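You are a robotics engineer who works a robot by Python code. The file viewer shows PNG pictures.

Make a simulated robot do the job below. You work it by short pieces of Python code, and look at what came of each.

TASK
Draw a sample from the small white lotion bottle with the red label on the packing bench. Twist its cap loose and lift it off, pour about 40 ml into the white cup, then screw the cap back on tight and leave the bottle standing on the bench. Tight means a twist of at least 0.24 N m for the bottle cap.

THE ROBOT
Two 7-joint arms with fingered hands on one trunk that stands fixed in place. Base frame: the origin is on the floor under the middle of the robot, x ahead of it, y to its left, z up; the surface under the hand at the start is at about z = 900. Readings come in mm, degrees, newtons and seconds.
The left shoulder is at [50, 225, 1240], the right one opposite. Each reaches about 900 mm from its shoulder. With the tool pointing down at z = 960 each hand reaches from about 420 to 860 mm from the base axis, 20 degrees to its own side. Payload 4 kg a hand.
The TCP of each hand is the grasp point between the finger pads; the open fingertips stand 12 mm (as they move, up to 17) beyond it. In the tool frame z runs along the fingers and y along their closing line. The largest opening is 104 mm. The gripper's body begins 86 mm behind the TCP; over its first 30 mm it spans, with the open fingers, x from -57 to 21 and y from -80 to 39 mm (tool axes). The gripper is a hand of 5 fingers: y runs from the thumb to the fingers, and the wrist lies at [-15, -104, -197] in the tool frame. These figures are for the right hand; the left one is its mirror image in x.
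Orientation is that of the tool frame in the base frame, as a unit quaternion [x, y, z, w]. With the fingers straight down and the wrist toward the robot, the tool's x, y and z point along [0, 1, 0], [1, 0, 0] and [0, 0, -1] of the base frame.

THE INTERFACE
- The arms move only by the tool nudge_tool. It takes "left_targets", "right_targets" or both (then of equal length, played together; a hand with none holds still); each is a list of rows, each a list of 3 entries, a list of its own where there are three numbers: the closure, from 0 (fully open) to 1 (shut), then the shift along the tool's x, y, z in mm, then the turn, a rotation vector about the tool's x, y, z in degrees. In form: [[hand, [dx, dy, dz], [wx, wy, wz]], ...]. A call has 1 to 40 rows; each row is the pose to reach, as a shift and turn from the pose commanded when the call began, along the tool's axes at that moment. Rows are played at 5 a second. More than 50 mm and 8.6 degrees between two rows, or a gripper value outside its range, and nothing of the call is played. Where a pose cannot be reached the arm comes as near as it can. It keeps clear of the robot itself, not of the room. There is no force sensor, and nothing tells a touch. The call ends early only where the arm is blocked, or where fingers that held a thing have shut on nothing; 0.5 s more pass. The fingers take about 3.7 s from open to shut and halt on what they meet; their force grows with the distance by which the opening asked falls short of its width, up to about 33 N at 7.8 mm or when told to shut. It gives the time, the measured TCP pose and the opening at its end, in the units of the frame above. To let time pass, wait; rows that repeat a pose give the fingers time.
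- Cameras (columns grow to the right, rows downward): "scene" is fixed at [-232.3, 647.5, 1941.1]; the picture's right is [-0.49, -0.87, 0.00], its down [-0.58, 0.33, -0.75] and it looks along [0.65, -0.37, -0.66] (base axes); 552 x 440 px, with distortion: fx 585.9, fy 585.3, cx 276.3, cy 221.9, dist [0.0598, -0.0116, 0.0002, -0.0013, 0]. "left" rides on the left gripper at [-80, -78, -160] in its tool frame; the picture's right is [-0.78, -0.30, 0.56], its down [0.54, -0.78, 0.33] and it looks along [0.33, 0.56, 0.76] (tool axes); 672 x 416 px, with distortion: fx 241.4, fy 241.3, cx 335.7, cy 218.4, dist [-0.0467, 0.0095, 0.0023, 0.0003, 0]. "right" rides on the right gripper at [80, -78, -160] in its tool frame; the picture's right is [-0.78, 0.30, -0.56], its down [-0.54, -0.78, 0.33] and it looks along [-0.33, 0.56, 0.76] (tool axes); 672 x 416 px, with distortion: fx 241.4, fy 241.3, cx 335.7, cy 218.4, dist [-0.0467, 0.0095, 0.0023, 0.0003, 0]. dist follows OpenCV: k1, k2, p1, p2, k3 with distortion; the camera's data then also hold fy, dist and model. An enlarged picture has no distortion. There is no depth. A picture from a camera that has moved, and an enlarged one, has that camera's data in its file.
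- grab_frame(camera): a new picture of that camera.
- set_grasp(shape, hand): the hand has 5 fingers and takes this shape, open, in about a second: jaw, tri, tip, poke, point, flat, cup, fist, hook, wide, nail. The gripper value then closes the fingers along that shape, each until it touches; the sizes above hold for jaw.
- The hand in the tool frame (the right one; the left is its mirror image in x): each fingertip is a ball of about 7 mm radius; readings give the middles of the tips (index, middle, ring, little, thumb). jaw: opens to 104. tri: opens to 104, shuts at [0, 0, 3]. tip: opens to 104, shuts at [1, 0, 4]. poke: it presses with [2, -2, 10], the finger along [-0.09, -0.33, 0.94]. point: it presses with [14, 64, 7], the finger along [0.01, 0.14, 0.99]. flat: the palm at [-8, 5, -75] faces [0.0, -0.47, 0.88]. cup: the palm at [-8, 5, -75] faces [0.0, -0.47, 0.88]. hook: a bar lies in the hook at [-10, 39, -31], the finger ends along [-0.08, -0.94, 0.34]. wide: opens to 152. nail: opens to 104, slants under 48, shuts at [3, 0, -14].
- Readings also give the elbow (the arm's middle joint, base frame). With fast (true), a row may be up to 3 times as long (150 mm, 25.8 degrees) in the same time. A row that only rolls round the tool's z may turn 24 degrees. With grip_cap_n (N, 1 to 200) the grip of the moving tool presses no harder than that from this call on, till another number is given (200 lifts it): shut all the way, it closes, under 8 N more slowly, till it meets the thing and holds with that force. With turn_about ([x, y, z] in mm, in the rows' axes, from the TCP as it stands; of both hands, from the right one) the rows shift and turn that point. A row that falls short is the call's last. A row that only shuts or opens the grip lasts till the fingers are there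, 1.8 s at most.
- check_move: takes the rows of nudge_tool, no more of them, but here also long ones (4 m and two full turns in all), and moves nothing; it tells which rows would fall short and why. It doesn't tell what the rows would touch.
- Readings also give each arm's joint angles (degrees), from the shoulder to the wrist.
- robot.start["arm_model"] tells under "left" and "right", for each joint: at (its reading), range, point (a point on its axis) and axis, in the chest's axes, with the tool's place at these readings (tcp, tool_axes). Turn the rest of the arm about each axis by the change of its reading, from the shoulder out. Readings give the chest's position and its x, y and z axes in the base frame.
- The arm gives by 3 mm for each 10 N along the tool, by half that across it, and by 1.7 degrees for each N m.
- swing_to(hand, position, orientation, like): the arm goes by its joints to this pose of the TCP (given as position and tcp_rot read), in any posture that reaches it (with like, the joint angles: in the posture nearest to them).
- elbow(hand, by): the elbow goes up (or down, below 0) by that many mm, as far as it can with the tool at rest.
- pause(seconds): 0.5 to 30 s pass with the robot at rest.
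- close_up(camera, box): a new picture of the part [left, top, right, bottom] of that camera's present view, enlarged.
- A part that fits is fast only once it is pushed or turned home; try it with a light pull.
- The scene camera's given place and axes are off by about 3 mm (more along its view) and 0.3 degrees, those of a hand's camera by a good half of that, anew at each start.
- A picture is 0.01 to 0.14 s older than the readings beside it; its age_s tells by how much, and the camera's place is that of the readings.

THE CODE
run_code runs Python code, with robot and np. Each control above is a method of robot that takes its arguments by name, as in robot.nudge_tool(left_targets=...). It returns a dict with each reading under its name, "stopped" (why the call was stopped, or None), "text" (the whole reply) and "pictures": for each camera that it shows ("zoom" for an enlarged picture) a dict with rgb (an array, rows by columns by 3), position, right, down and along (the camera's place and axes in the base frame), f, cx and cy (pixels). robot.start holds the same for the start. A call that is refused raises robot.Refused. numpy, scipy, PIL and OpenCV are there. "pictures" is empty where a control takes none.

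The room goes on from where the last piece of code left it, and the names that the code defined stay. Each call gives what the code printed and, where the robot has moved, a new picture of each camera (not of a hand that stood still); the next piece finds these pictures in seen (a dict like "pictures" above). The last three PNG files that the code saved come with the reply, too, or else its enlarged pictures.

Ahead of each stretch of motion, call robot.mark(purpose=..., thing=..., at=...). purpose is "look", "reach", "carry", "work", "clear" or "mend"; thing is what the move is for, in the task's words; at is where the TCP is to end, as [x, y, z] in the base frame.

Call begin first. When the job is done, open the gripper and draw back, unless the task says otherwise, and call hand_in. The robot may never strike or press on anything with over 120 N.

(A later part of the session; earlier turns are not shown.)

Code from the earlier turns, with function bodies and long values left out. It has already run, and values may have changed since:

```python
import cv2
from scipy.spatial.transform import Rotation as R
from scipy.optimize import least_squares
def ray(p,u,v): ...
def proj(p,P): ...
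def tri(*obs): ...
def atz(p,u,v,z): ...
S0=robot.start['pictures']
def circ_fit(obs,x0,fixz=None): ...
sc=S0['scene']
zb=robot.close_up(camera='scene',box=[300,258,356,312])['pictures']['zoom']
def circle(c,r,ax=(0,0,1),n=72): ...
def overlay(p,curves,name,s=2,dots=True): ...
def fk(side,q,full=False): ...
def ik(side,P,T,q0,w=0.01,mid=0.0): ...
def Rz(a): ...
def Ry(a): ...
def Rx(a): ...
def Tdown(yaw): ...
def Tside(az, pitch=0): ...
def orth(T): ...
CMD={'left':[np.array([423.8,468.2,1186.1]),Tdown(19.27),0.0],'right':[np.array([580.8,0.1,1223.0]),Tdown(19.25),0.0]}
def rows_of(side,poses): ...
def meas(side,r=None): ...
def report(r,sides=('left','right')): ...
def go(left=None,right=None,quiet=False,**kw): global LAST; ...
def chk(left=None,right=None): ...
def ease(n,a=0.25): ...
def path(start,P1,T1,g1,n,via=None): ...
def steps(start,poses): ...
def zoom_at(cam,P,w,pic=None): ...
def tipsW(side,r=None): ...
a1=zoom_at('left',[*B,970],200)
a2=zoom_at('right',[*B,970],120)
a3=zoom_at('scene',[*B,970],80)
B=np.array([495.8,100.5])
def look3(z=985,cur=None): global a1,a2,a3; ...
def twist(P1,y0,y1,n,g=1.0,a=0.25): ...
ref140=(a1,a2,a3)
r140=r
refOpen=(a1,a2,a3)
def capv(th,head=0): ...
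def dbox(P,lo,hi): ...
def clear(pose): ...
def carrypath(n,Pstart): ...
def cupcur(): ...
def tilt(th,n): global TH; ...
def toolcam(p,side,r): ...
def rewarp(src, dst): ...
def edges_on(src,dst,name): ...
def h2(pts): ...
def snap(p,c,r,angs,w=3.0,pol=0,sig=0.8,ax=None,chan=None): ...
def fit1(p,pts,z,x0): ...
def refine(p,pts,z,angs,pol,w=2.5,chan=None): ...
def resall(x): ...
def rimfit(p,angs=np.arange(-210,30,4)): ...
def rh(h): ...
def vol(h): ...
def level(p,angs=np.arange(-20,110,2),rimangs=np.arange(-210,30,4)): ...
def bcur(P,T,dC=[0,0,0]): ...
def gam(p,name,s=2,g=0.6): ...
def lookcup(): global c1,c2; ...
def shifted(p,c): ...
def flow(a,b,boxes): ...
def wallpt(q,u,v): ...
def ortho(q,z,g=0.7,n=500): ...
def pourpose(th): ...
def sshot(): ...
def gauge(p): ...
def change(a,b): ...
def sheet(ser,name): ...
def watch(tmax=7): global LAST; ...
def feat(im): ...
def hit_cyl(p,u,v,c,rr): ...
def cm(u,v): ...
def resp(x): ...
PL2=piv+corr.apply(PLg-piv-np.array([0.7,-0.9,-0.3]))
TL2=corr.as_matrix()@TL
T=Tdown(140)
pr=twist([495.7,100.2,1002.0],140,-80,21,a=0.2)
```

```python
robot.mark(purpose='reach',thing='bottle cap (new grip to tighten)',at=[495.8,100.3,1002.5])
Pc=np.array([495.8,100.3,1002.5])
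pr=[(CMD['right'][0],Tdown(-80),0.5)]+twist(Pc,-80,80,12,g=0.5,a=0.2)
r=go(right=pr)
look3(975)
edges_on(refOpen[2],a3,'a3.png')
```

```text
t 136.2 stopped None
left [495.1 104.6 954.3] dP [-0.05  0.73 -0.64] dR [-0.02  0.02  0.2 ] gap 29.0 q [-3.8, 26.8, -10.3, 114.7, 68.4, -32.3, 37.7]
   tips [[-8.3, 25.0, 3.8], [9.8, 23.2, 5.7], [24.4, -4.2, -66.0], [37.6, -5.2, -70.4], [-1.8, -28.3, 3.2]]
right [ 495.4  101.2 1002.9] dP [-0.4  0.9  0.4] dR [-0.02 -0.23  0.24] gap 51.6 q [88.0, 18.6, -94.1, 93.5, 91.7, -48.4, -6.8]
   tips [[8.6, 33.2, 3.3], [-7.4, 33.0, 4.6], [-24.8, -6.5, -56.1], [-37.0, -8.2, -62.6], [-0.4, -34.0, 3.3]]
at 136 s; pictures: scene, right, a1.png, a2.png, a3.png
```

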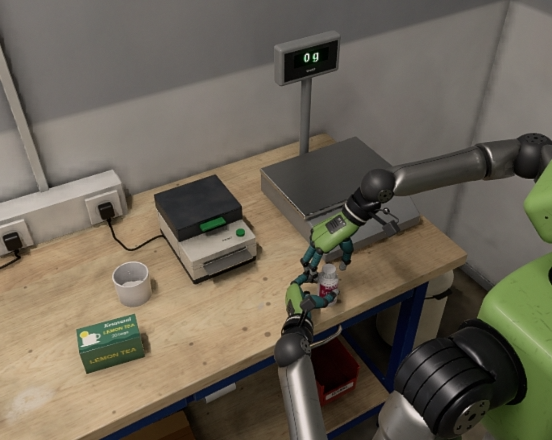

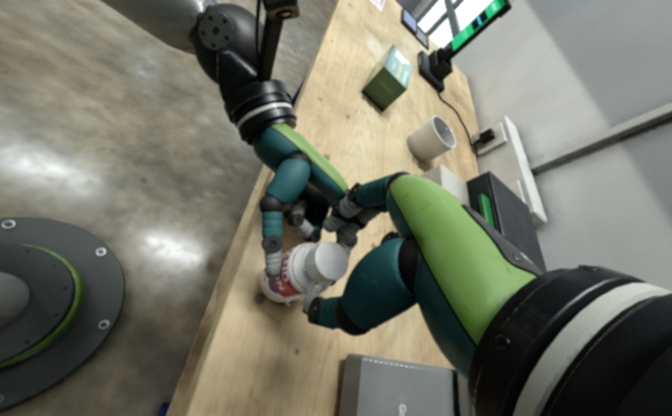

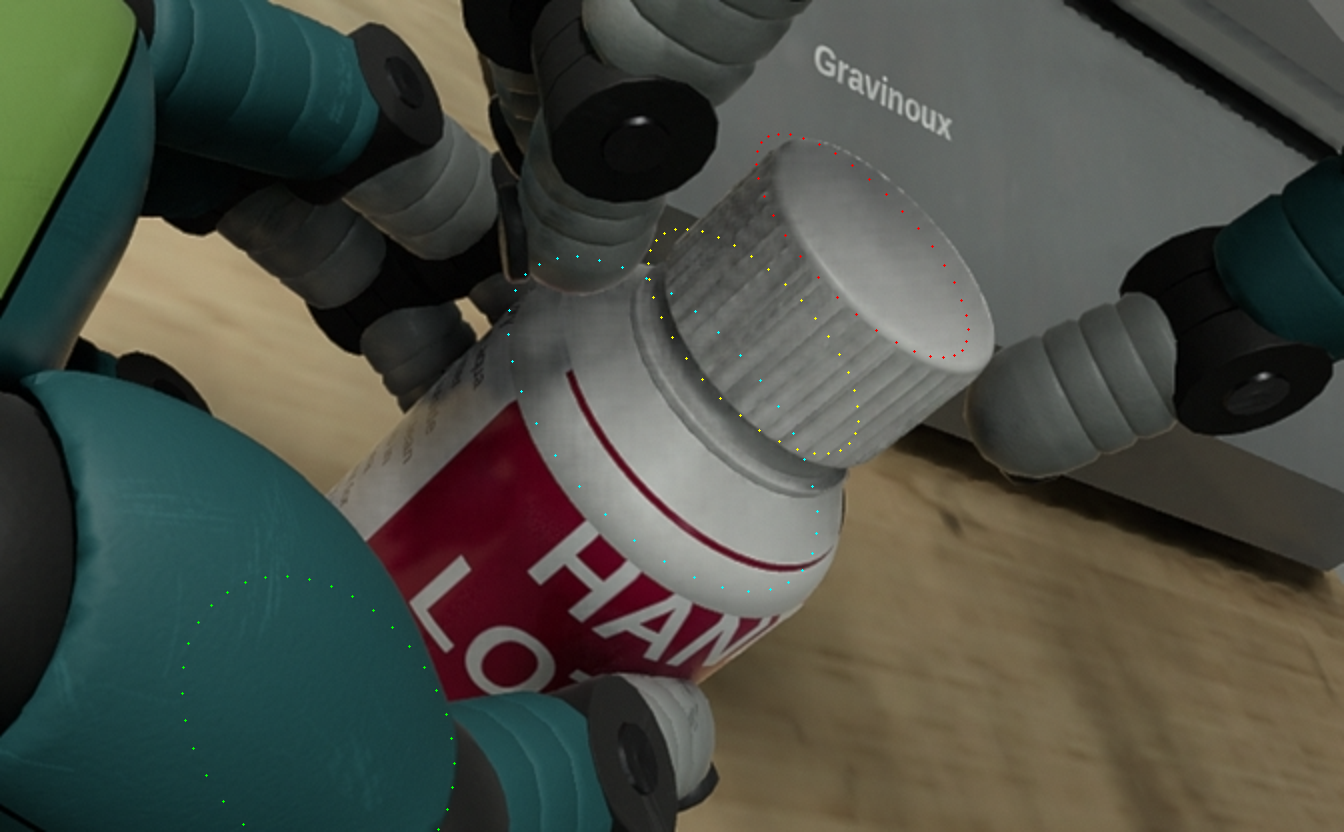

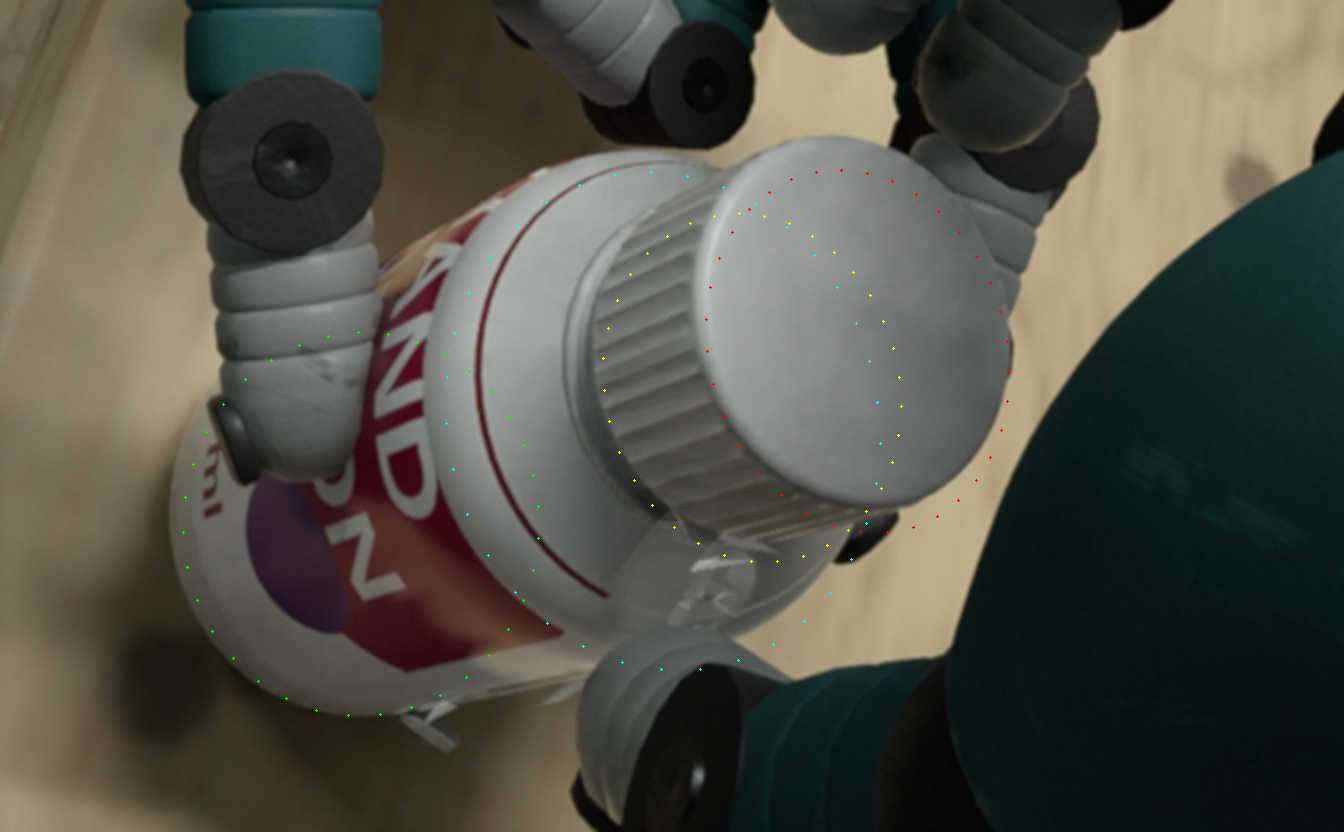

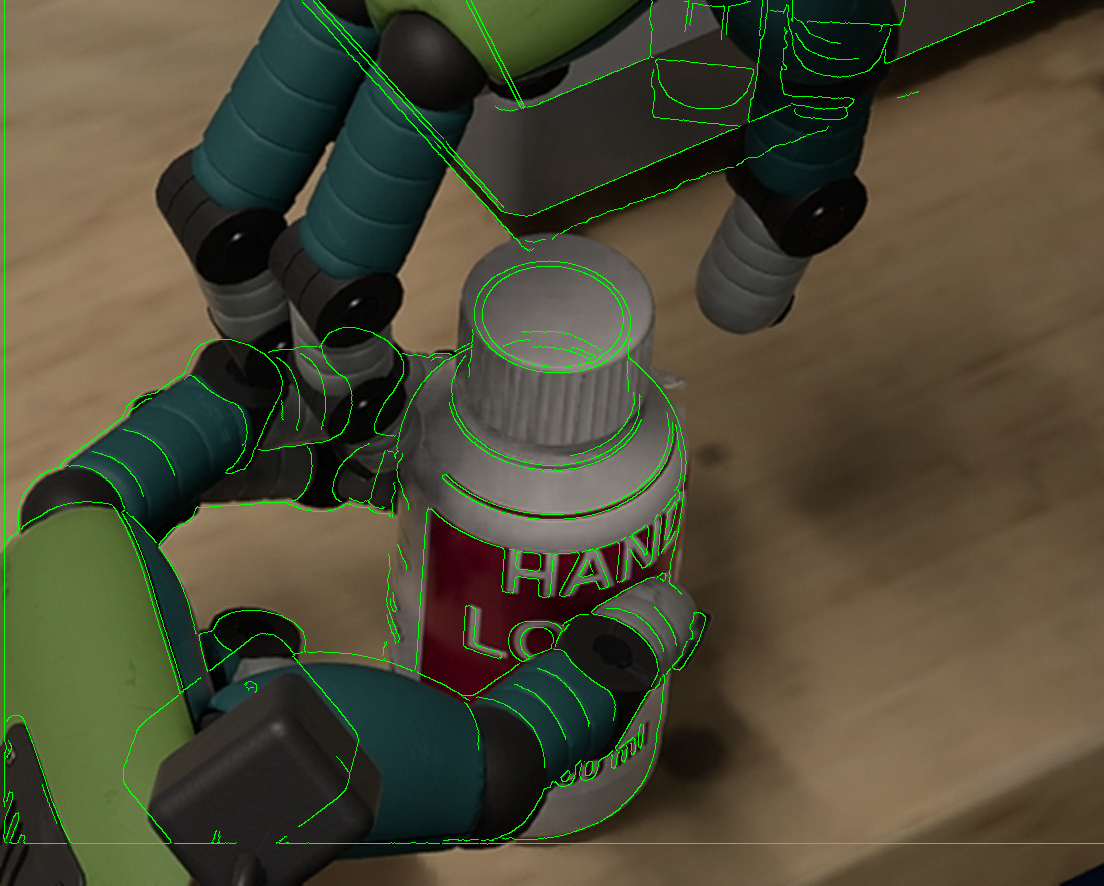

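```python
L0=robot.grab_frame(camera='left')['pictures']['left']
disp=tri((sc,311,57),(S0['right'],508,160))[0];print(disp)
boxes=[[0,110,200,234],[100,20,300,144],[330,150,500,255],[350,290,520,395],[430,0,560,80]]
def lshots(): return [robot.close_up(camera='left',box=b)['pictures']['zoom'] for b in boxes[:2]+boxes[3:4]]
LS0=lshots()
def leftdefl():
    LS=lshots();X3=[];UV=[];cams=[]
    for i,(a,b) in enumerate(zip(LS0,LS)):
        def hp(p):
            g=np.log(cv2.cvtColor(np.array(p['rgb']),cv2.COLOR_RGB2GRAY).astype(np.float32)+10)
            return np.clip(128+900*(cv2.GaussianBlur(g,(0,0),1.2)-cv2.GaussianBlur(g,(0,0),6)),0,255).astype(np.uint8)
        A,Bm=hp(a),hp(b)
        p0=cv2.goodFeaturesToTrack(A,150,0.005,14,blockSize=11)
        p1,st,er=cv2.calcOpticalFlowPyrLK(A,Bm,p0,None,winSize=(31,31),maxLevel=3)
        for u,v,s_,e_ in zip(p0[:,0],p1[:,0],st[:,0],er[:,0]):
            if not s_ or e_>10: continue
            o,d=ray(a,*u);t=(900-o[2])/d[2] if d[2]<0 else 1e9;P=o+t*d
            if i==1:
                t2=(690-o[0])/d[0];P2=o+t2*d
                if t2<t and 180<P2[1]<350 and P2[2]<986:P=P2
                elif P[0]>690: continue
            if P[0]<448: continue
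            X3.append(P);UV.append(v);cams.append(i)
    X3=np.array(X3);UV=np.array(UV);cams=np.array(cams)
    def res(x):
        Q=R.from_rotvec(x[:3],degrees=True).inv().apply(X3-PL2-x[3:])+PL2
        return np.concatenate([(proj(LS0[i],Q[cams==i])-UV[cams==i]).ravel() for i in range(3) if (cams==i).any()])
    s=least_squares(res,np.zeros(6),loss='soft_l1',f_scale=0.3);s=least_squares(res,s.x,loss='cauchy',f_scale=0.3)
    print('left hand by camera: rot',s.x[:3],'shift',s.x[3:],'n',np.bincount(cams),'med',round(np.median(np.abs(s.fun)),2),'-> N m',round(s.x[2]/1.7,3))
    return s.x
robot.mark(purpose='work',thing='bottle cap (screw tight)',at=[495.2,100.1,1001.5])
Pc=np.array([495.2,100.1,1002.3])
r=go(right=[(Pc,Tdown(80),0.56),(Pc,Tdown(80),1.0)],grip_cap_n=16)
leftdefl()
Pc=np.array([495.2,100.1,1001.5])
r=go(right=twist(Pc,80,30,7))
leftdefl();look3(975)
```

```text
[ 915.39 -101.39 1282.21]
t 138.4 stopped None
left [495.  104.6 954.2] dP [-0.15  0.73 -0.74] dR [-0.   -0.08  0.07] gap 29.3 q [-3.8, 26.8, -10.4, 114.7, 68.5, -32.3, 37.6]
   tips [[-8.3, 25.0, 3.8], [8.7, 23.8, 4.3], [24.4, -4.2, -66.0], [37.6, -5.2, -70.4], [-2.8, -28.5, 3.1]]
right [ 495.7   99.4 1001.7] dP [ 0.5 -0.7 -0.6] dR [ 0.1  -0.12  0.13] gap 23.2 q [88.0, 18.8, -94.2, 93.7, 91.6, -48.4, -6.6]
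   tips [[8.6, 17.5, 3.3], [-8.4, 17.1, 4.4], [-25.6, -7.2, -60.3], [-34.9, -8.5, -66.4], [0.2, -20.2, 3.6]]
left hand by camera: rot [ 0.02 -0.05 -0.02] shift [-0.13  0.   -0.02] n [46 76 96] med 0.08 -> N m -0.01
t 140.2 stopped None
left [494.9 104.4 954.5] dP [-0.25  0.53 -0.44] dR [-0.01  0.08 -0.26] gap 29.3 q [-3.5, 27.1, -10.5, 114.5, 69.1, -32.5, 37.4]
   tips [[-8.3, 25.0, 3.8], [8.7, 23.8, 4.3], [24.4, -4.2, -66.0], [37.6, -5.2, -70.4], [-2.8, -28.5, 3.1]]
right [ 495.1  100.5 1001.5] dP [-0.1  0.4  0. ] dR [ 0.26 -0.02  0.25] gap 21.4 q [92.1, 14.3, -99.2, 104.8, 54.6, -64.8, 70.9]
   tips [[9.5, 15.2, 3.6], [-7.8, 17.7, 3.9], [-25.3, -3.7, -65.9], [-37.0, -4.9, -69.5], [-4.8, -19.3, 1.9]]
left hand by camera: rot [ 0.01  0.03 -0.39] shift [-0.19 -0.27  0.25] n [44 65 55] med 0.16 -> N m -0.228
at 140 s; pictures: scene, right, a1.png, a2.png, a3.png
```

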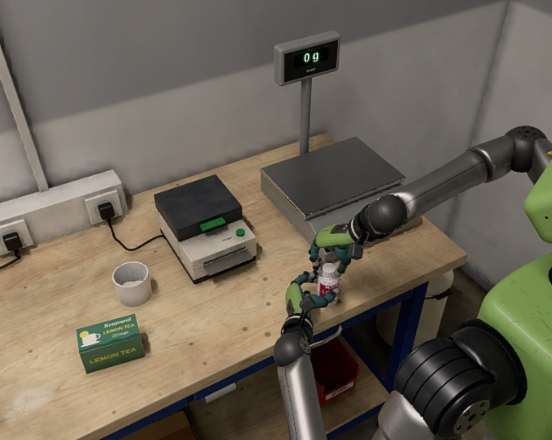

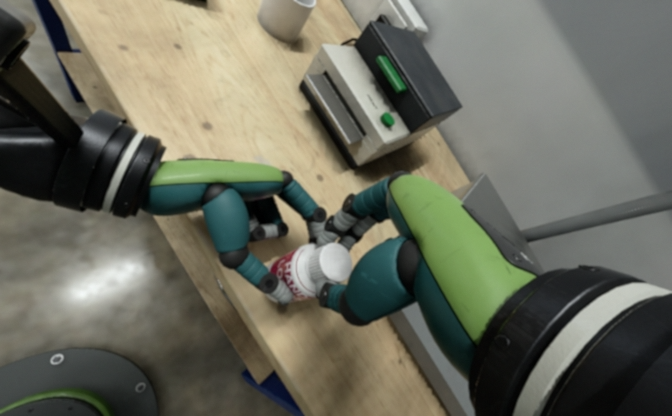

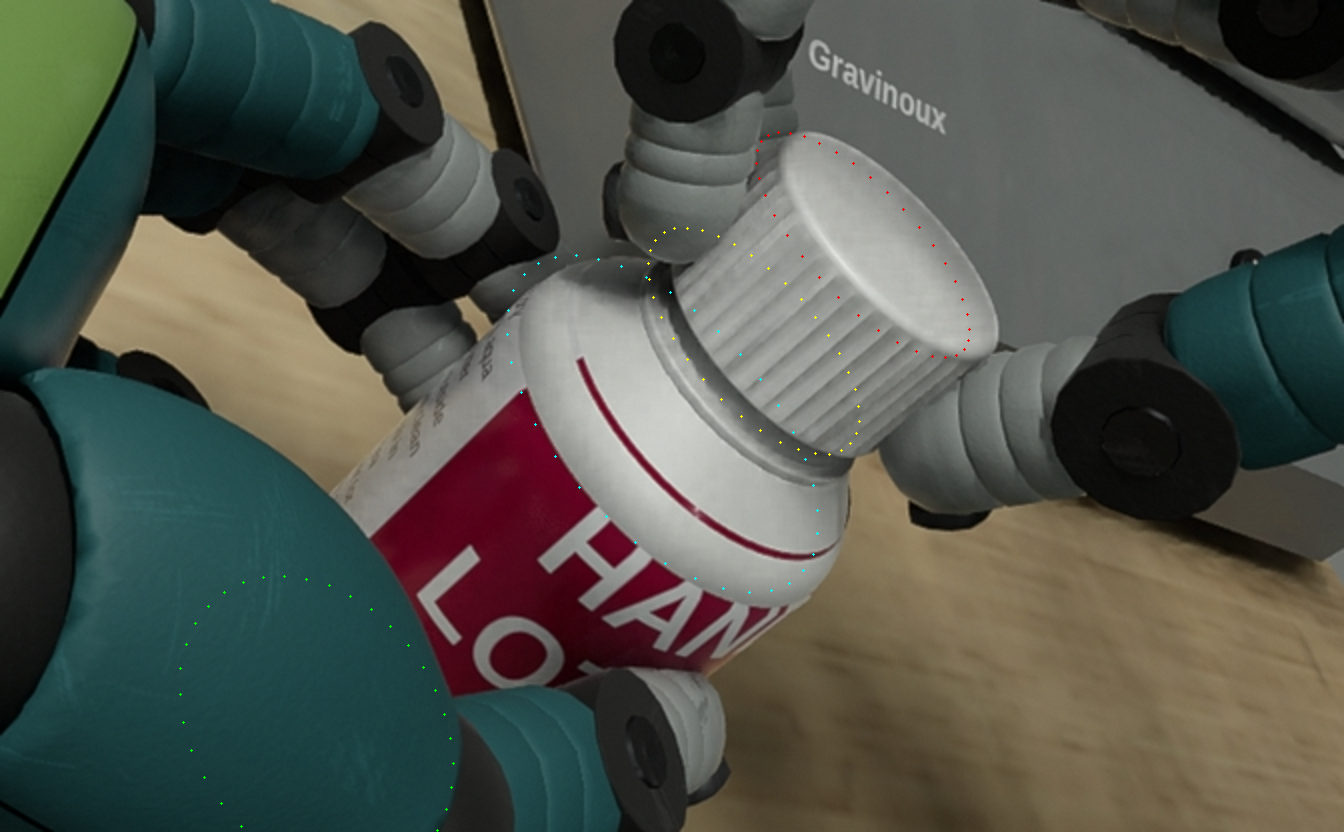

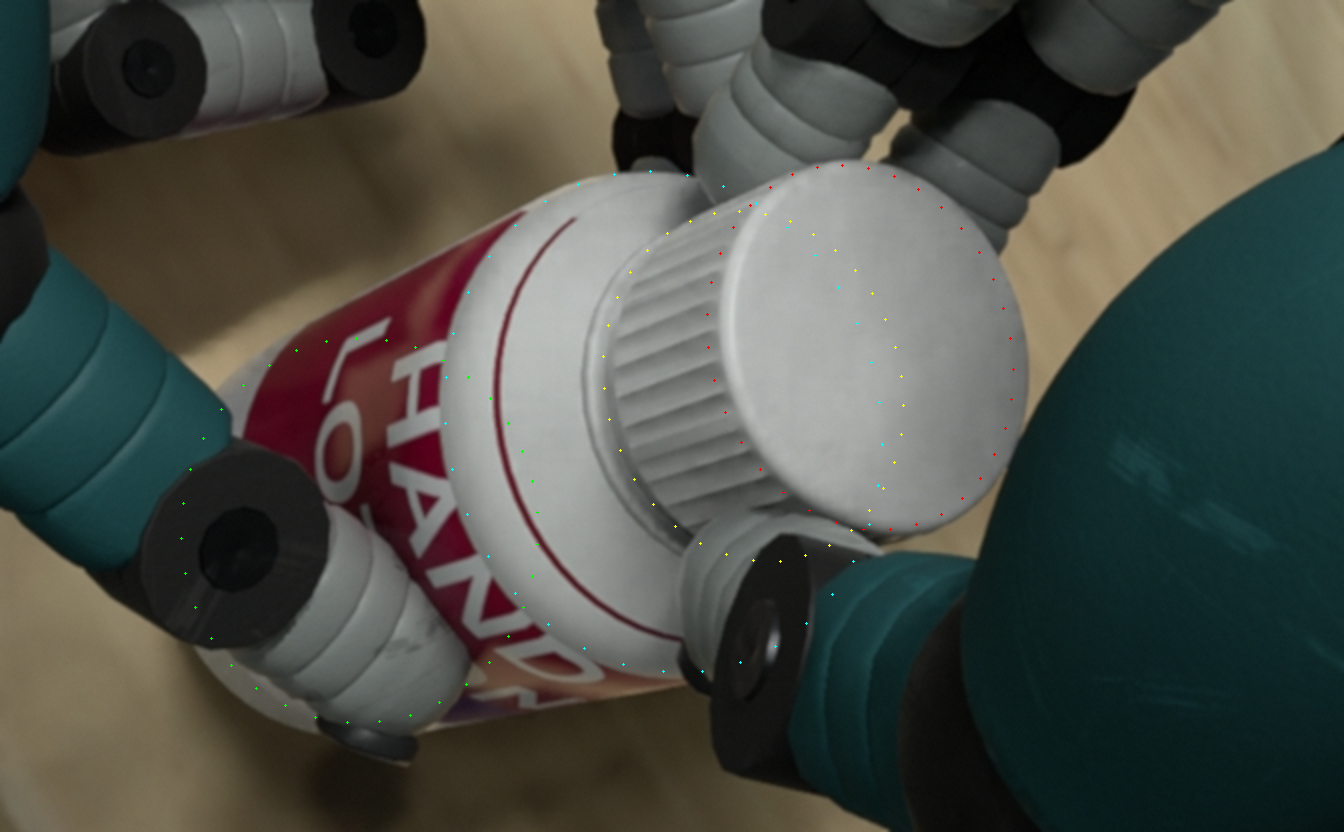

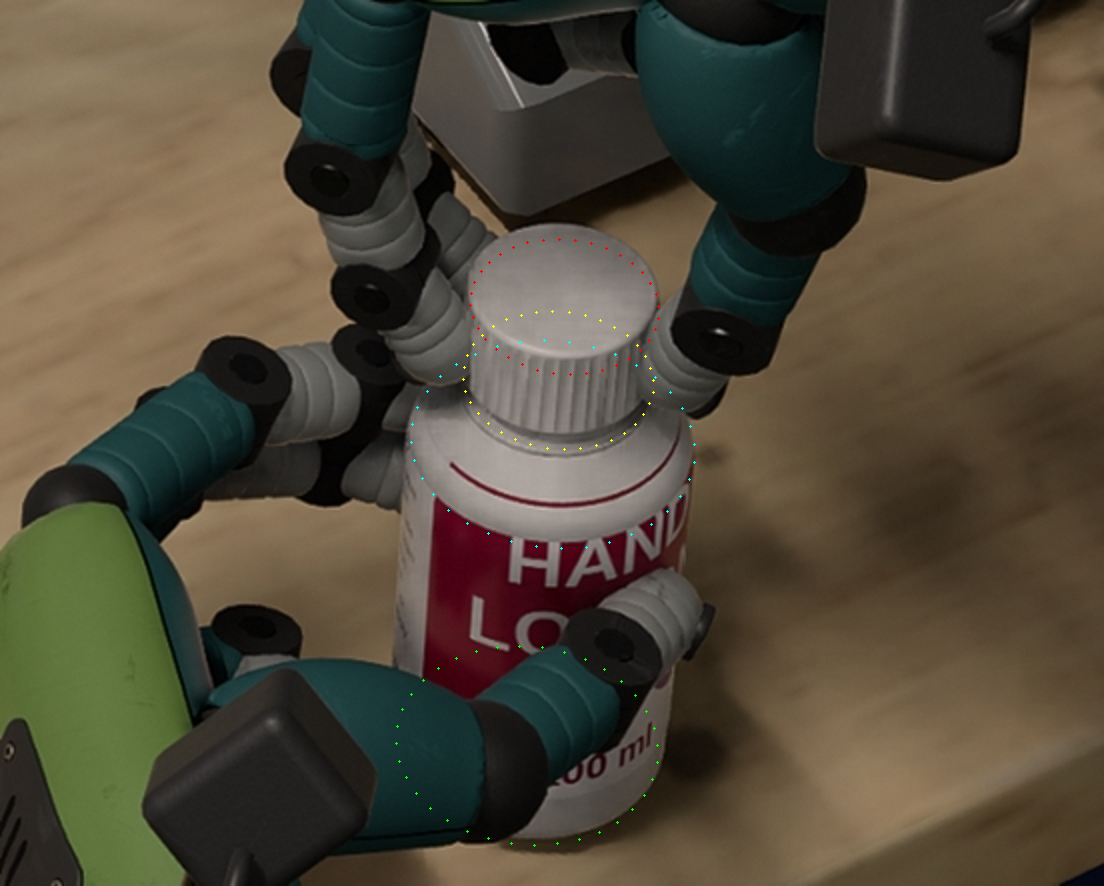

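```python
t30=(a1,a2,a3)
r=go(right=twist(Pc,30,15,4),grip_cap_n=24)
leftdefl();look3(975)
```

```text
t 141.2 stopped None
left [494.8 104.2 954.3] dP [-0.35  0.33 -0.64] dR [ 0.23  0.03 -0.61] gap 29.2 q [-3.4, 27.3, -10.6, 114.4, 69.6, -32.6, 37.0]
   tips [[-8.3, 25.0, 3.8], [8.7, 24.3, 4.5], [24.4, -4.2, -66.0], [37.6, -5.2, -70.4], [-2.1, -28.1, 3.0]]
right [ 494.2   99.8 1000.3] dP [-1.  -0.3 -1.2] dR [ 0.11 -0.23  0.69] gap 19.4 q [91.5, 10.6, -98.6, 104.2, 51.8, -75.9, 85.5]
   tips [[9.3, 15.5, 4.3], [-7.8, 17.7, 3.9], [-25.3, -3.7, -65.9], [-37.0, -4.9, -69.5], [-4.8, -19.3, 1.9]]
left hand by camera: rot [ 0.01  0.05 -0.69] shift [-0.3  -0.35  0.01] n [42 55 54] med 0.23 -> N m -0.406
at 141 s; pictures: scene, right, a1.png, a2.png, a3.png
```

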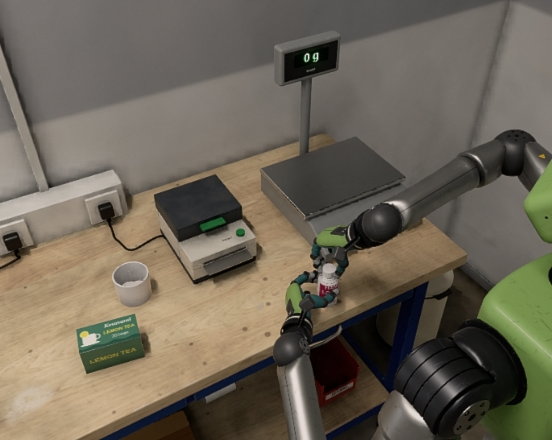

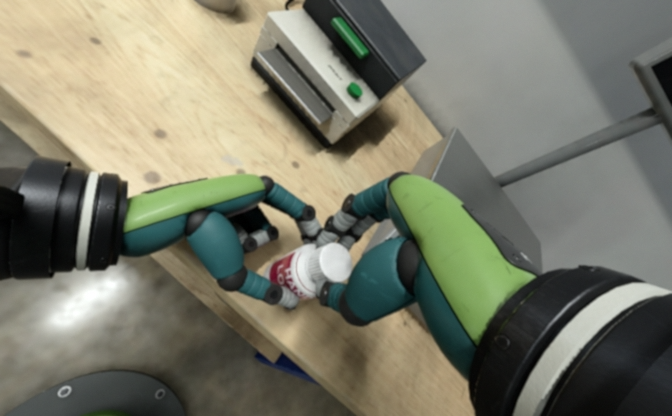

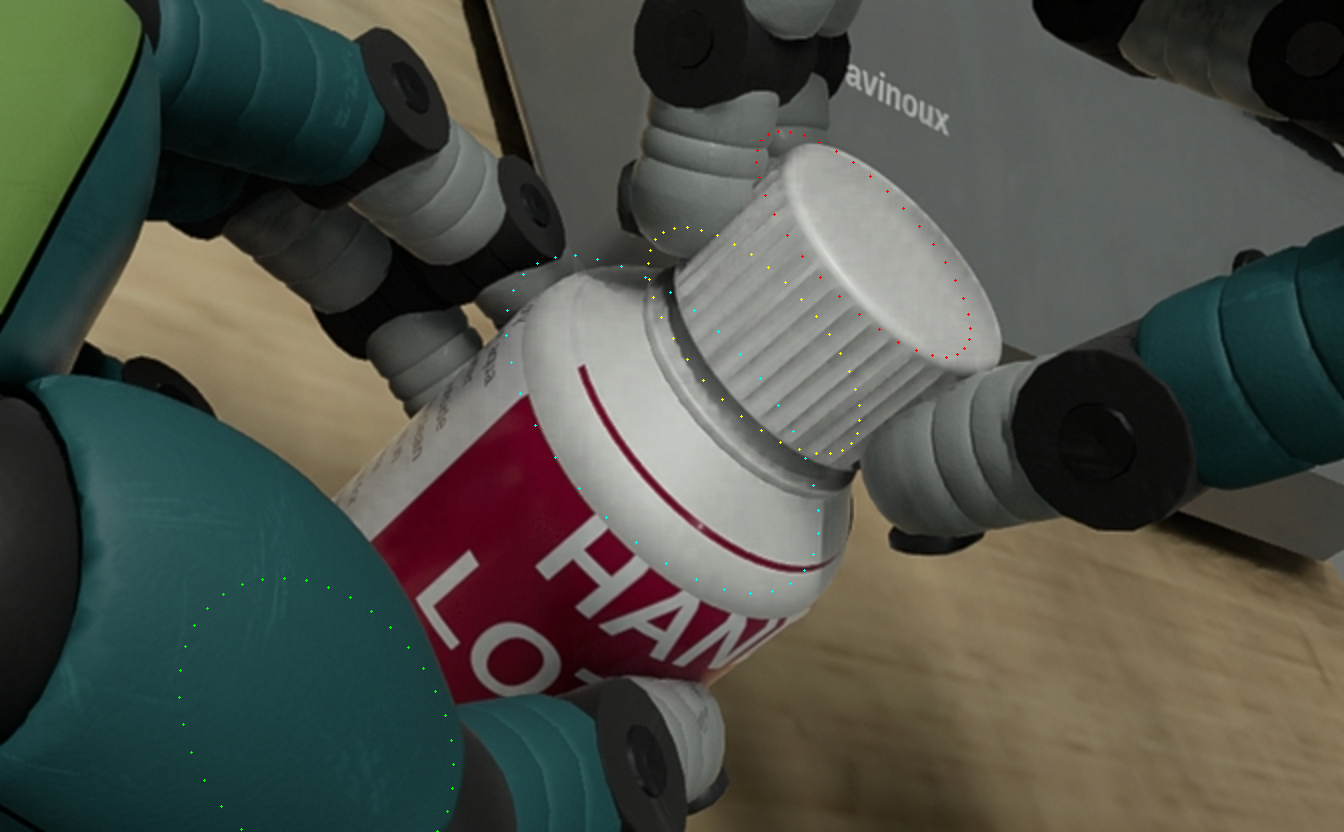

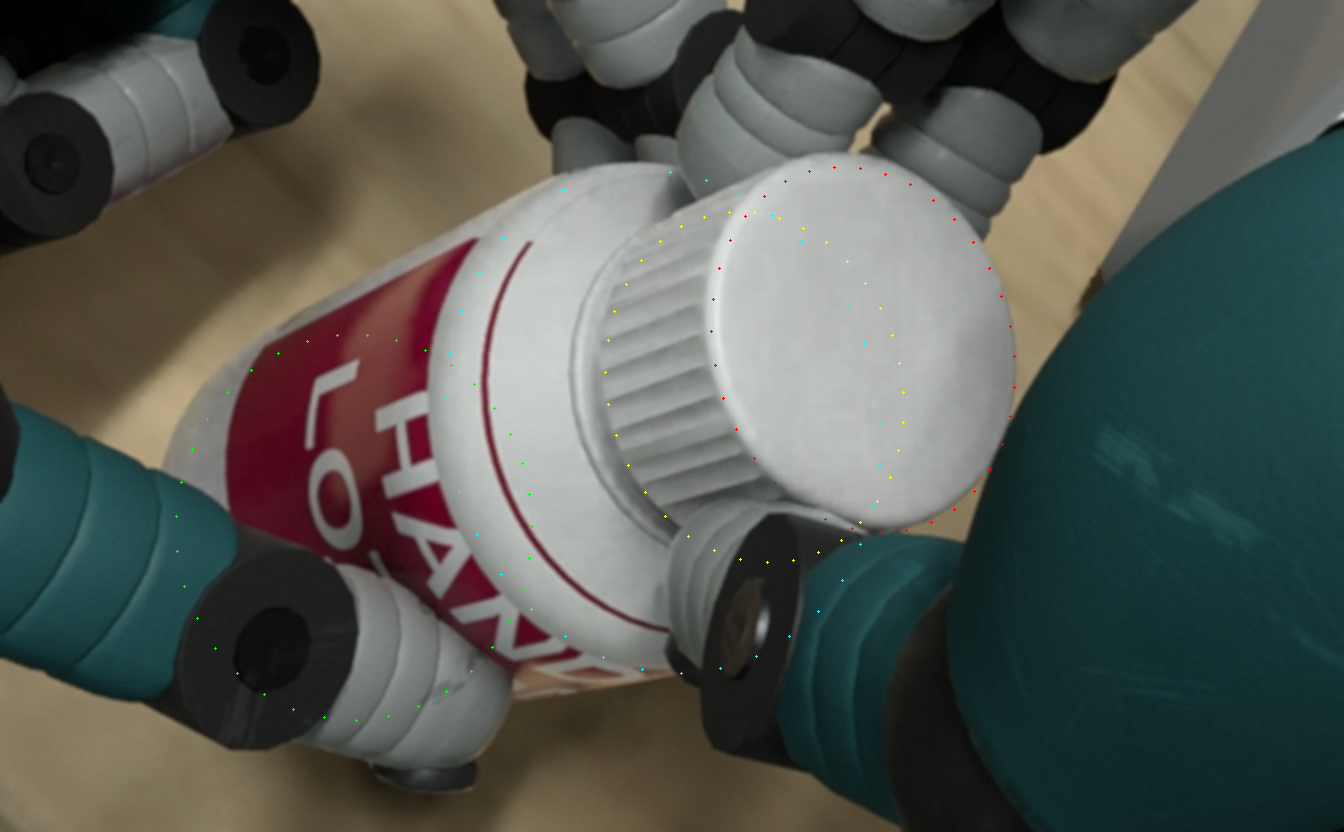

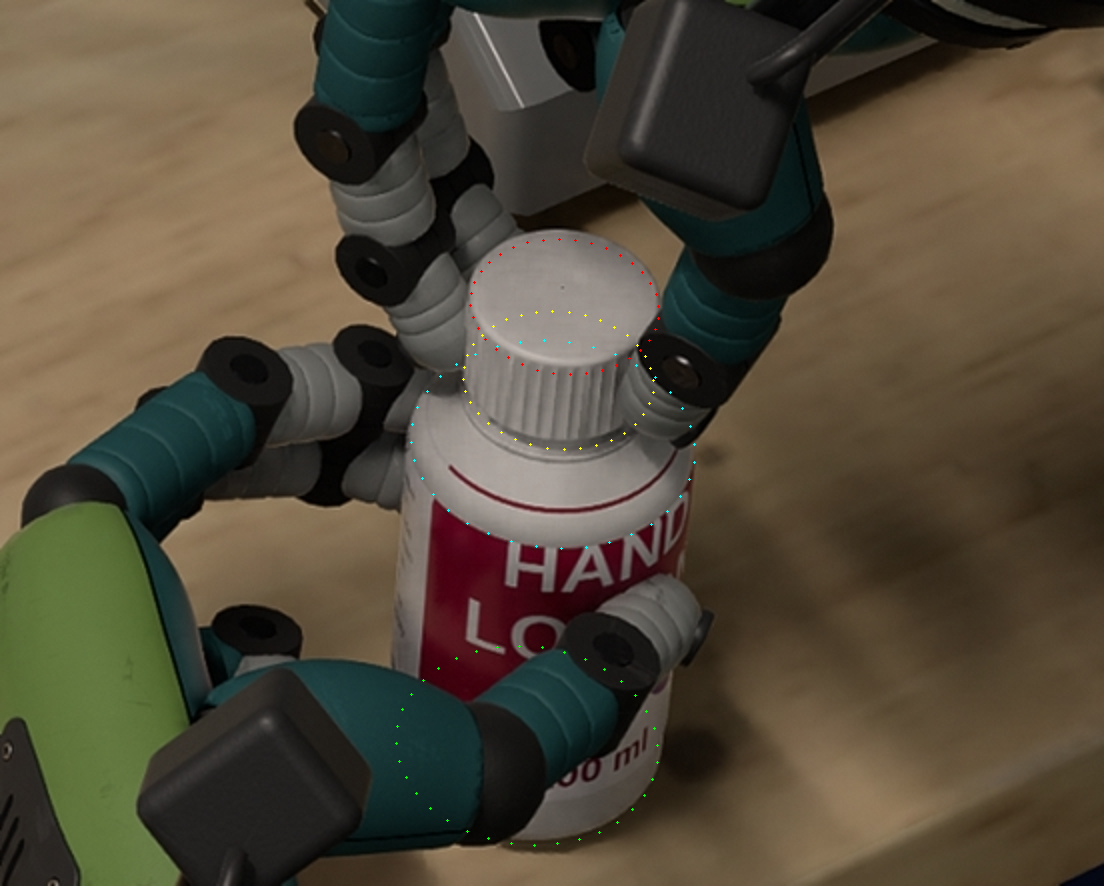

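```python
Pend=np.array([490.,20,1160])
robot.mark(purpose='clear',thing='bottle cap',at=Pend.tolist())
st=(Pc,Tdown(15),0.45)
pr=[st]+path(st,Pend,Tdown(19),0.0,10,via=[Pc+[0,0,110]])
r=go(right=pr)
leftdefl()
a1=zoom_at('left',[*B,970],200);gam(a1,'a1.png',2,1)
a3=zoom_at('scene',[*B,960],80,sc);edges_on(refOpen[2],a3,'a3.png')
```

```text
t 145.1 stopped None
left [495.  104.7 954.2] dP [-0.15  0.83 -0.74] dR [ 0.04 -0.02  0.13] gap 29.3 q [-3.8, 26.8, -10.3, 114.7, 68.5, -32.3, 37.7]
   tips [[-7.2, 24.5, 4.7], [7.6, 24.0, 4.4], [24.4, -4.2, -66.0], [37.6, -5.2, -70.4], [-0.7, -27.9, 3.4]]
right [ 489.7   20.6 1159.8] dP [-0.3  0.6 -0.2] dR [0.   0.   0.22] gap 100.0 q [104.8, 25.2, -85.7, 111.7, 71.9, -81.1, 69.9]
   tips [[9.2, 57.9, 2.9], [-9.4, 59.6, 4.1], [-25.3, -6.7, -54.7], [-35.7, -8.9, -61.5], [0.1, -59.4, 1.7]]
left hand by camera: rot [0.01 0.02 0.  ] shift [-0.04  0.02  0.04] n [50 81 60] med 0.08 -> N m 0.0
at 145 s; pictures: scene, right, a1.png, a3.png
```

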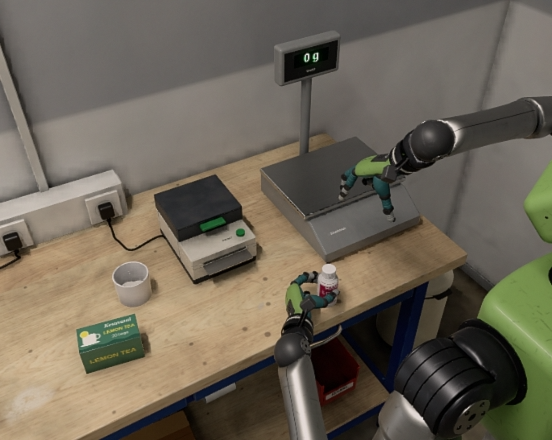

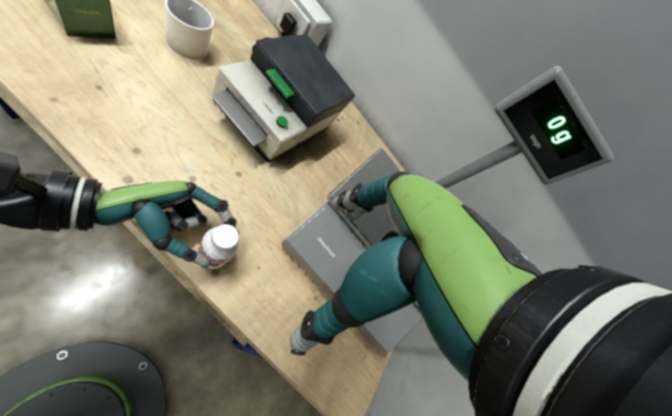

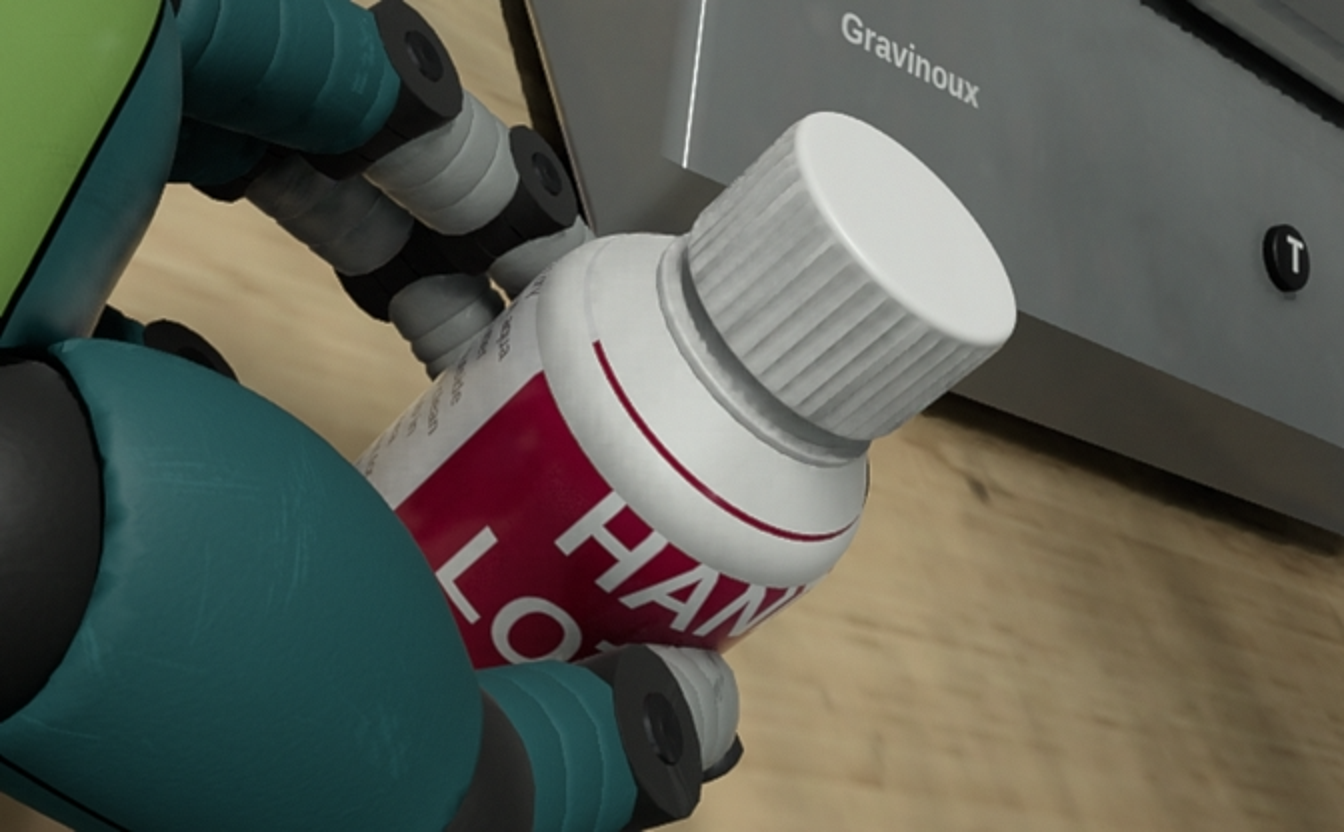

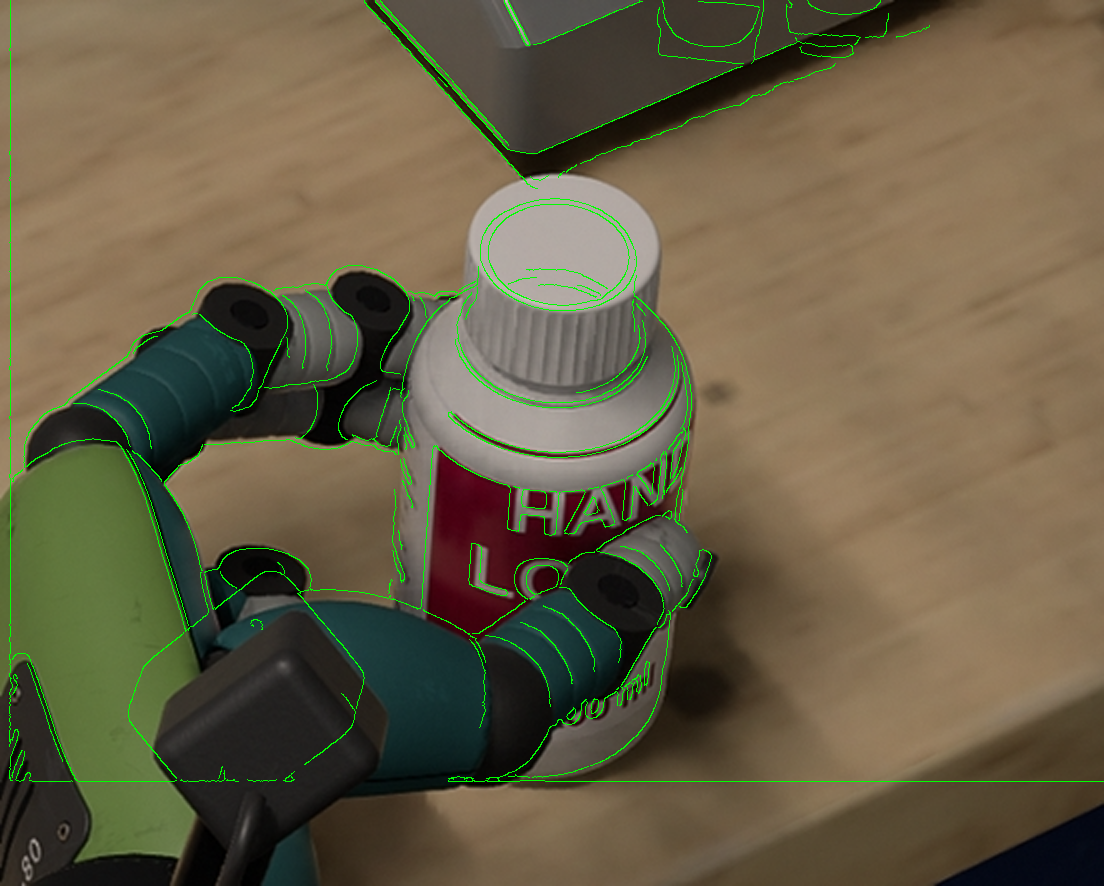

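```python
PLend=PL2-130*TL2[:,2]+[0,0,70]
robot.mark(purpose='clear',thing='lotion bottle',at=PLend.tolist())
pl=[(PL2,TL2,g) for g in (0.68,0.56,0.42)]
pl+=path(pl[-1],PLend,TL2,0.0,10,via=[PL2-90*TL2[:,2]])
r=go(pl)
f1=robot.close_up(camera='scene',box=[300,258,356,312])['pictures']['zoom'];edges_on(zb,f1,'f1.png')
f2=robot.grab_frame(camera='scene')['pictures']['scene'];edges_on(sc,f2,'f2.png')
f3=zoom_at('right',[*B,940],130);gam(f3,'f3.png',2,1)
```

```text
t 149.0 stopped None
left [ 471.2  226.9 1057.3] dP [-0.91 -0.49 -1.  ] dR [ 0.04 -0.02  0.13] gap 103.0 q [-10.2, 44.3, 10.6, 122.1, 90.8, -39.2, 39.1]
   tips [[-9.1, 58.1, 3.4], [8.2, 59.3, 4.5], [25.2, -7.3, -54.6], [35.1, -9.1, -62.4], [0.6, -60.3, 2.0]]
right [ 489.5   20.5 1159.8] dP [-0.5  0.5 -0.2] dR [-0.09  0.07  0.22] gap 100.2 q [104.8, 25.2, -85.7, 111.7, 71.9, -81.2, 69.9]
   tips [[9.2, 57.9, 2.9], [-9.4, 59.6, 4.1], [-25.3, -6.7, -54.7], [-35.7, -8.9, -61.5], [0.1, -59.4, 1.7]]
at 149 s; pictures: scene, left, f1.png, f2.png, f3.png
```

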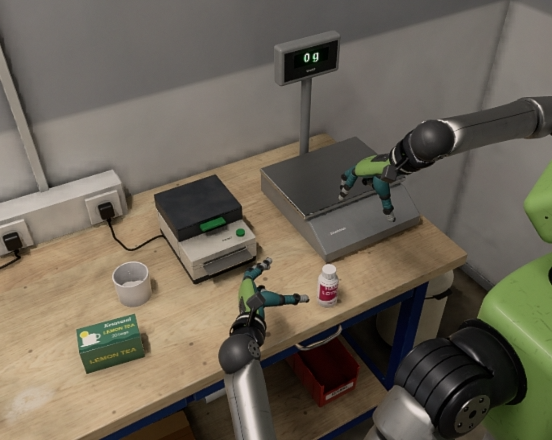

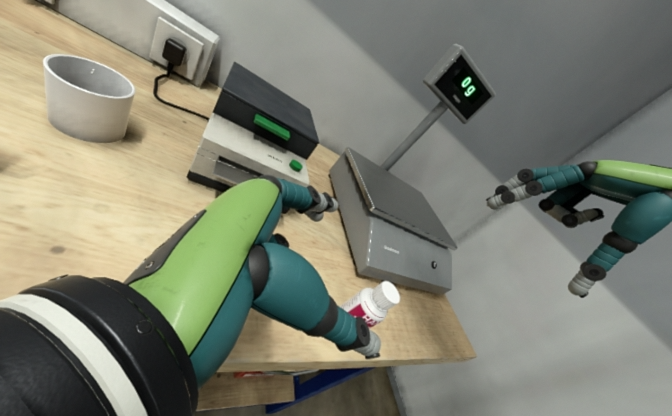

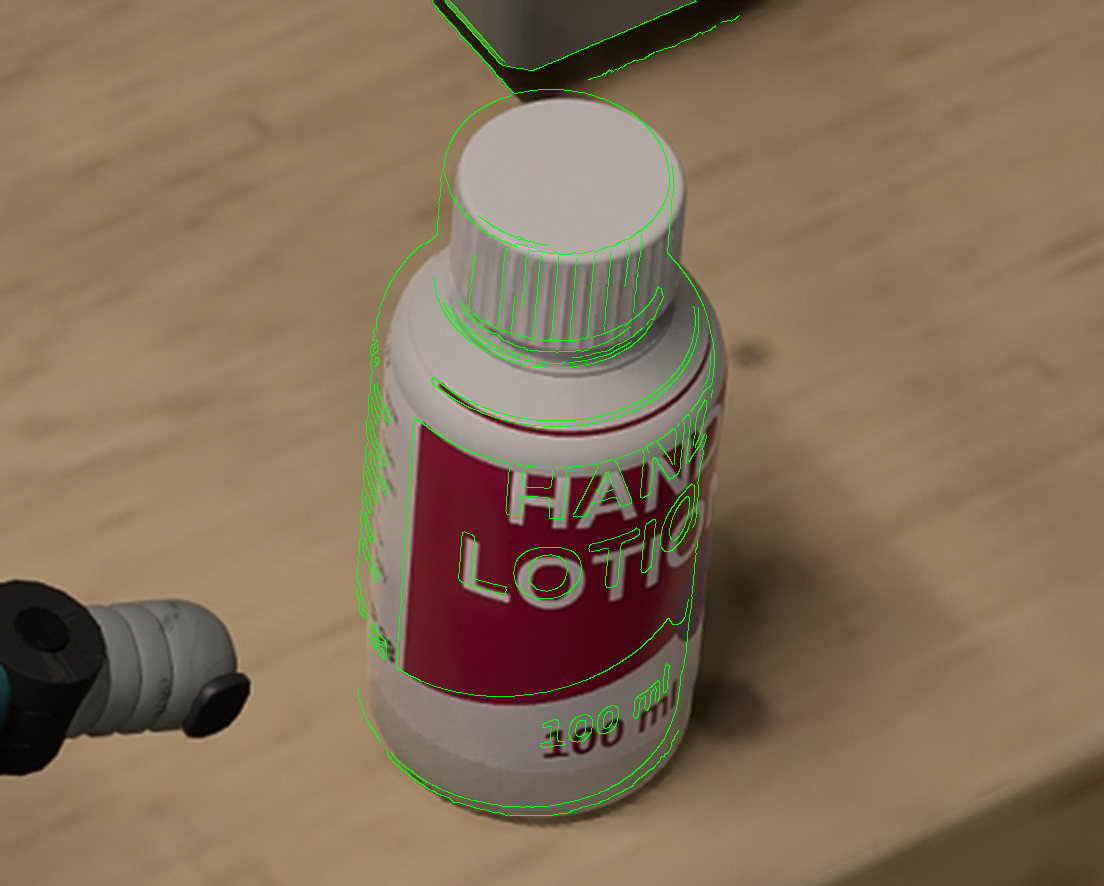

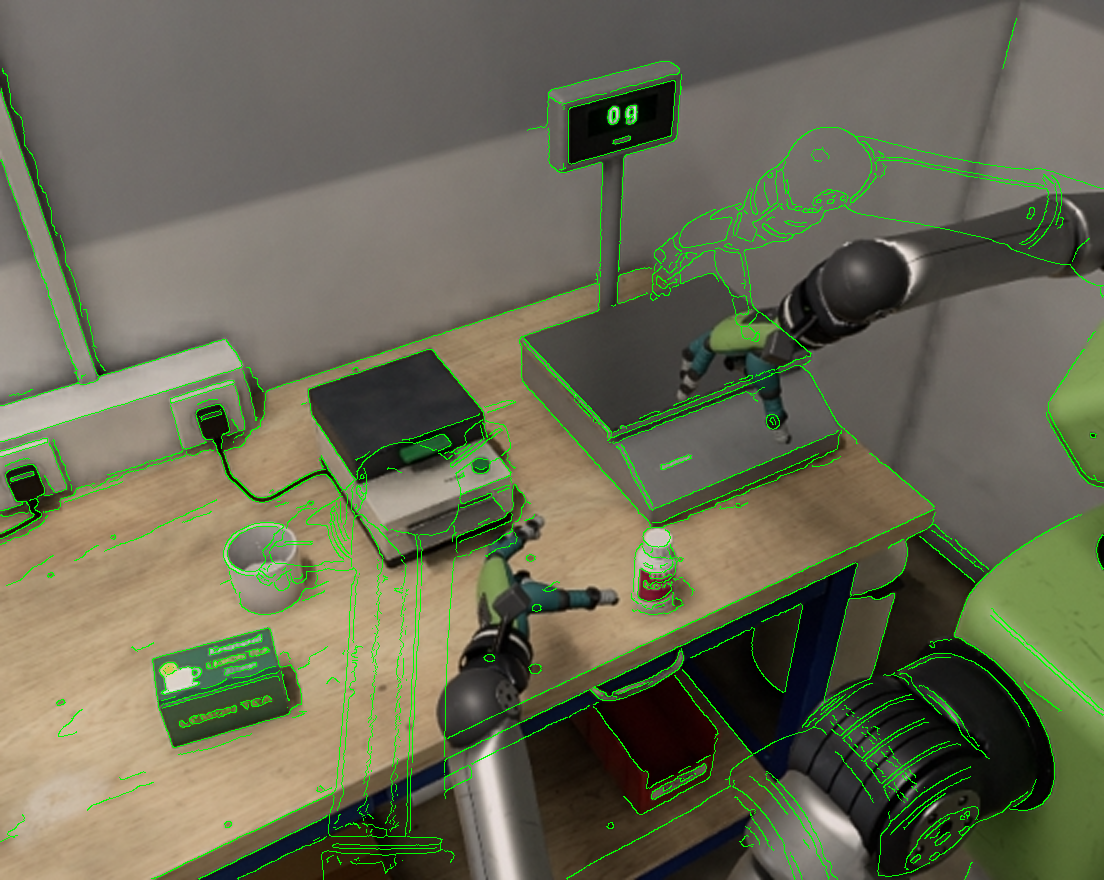

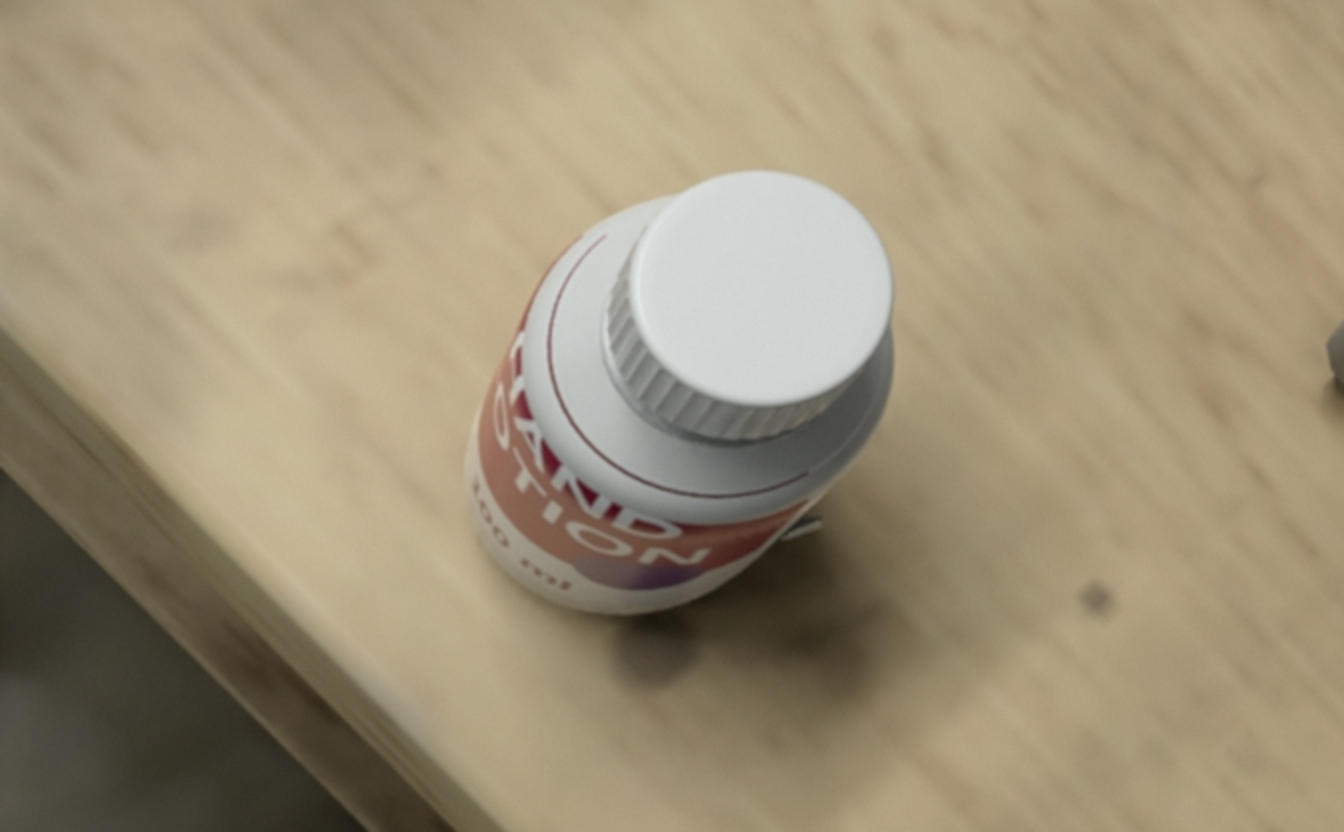

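Request:
hand_in()

```text
Handed in.
```

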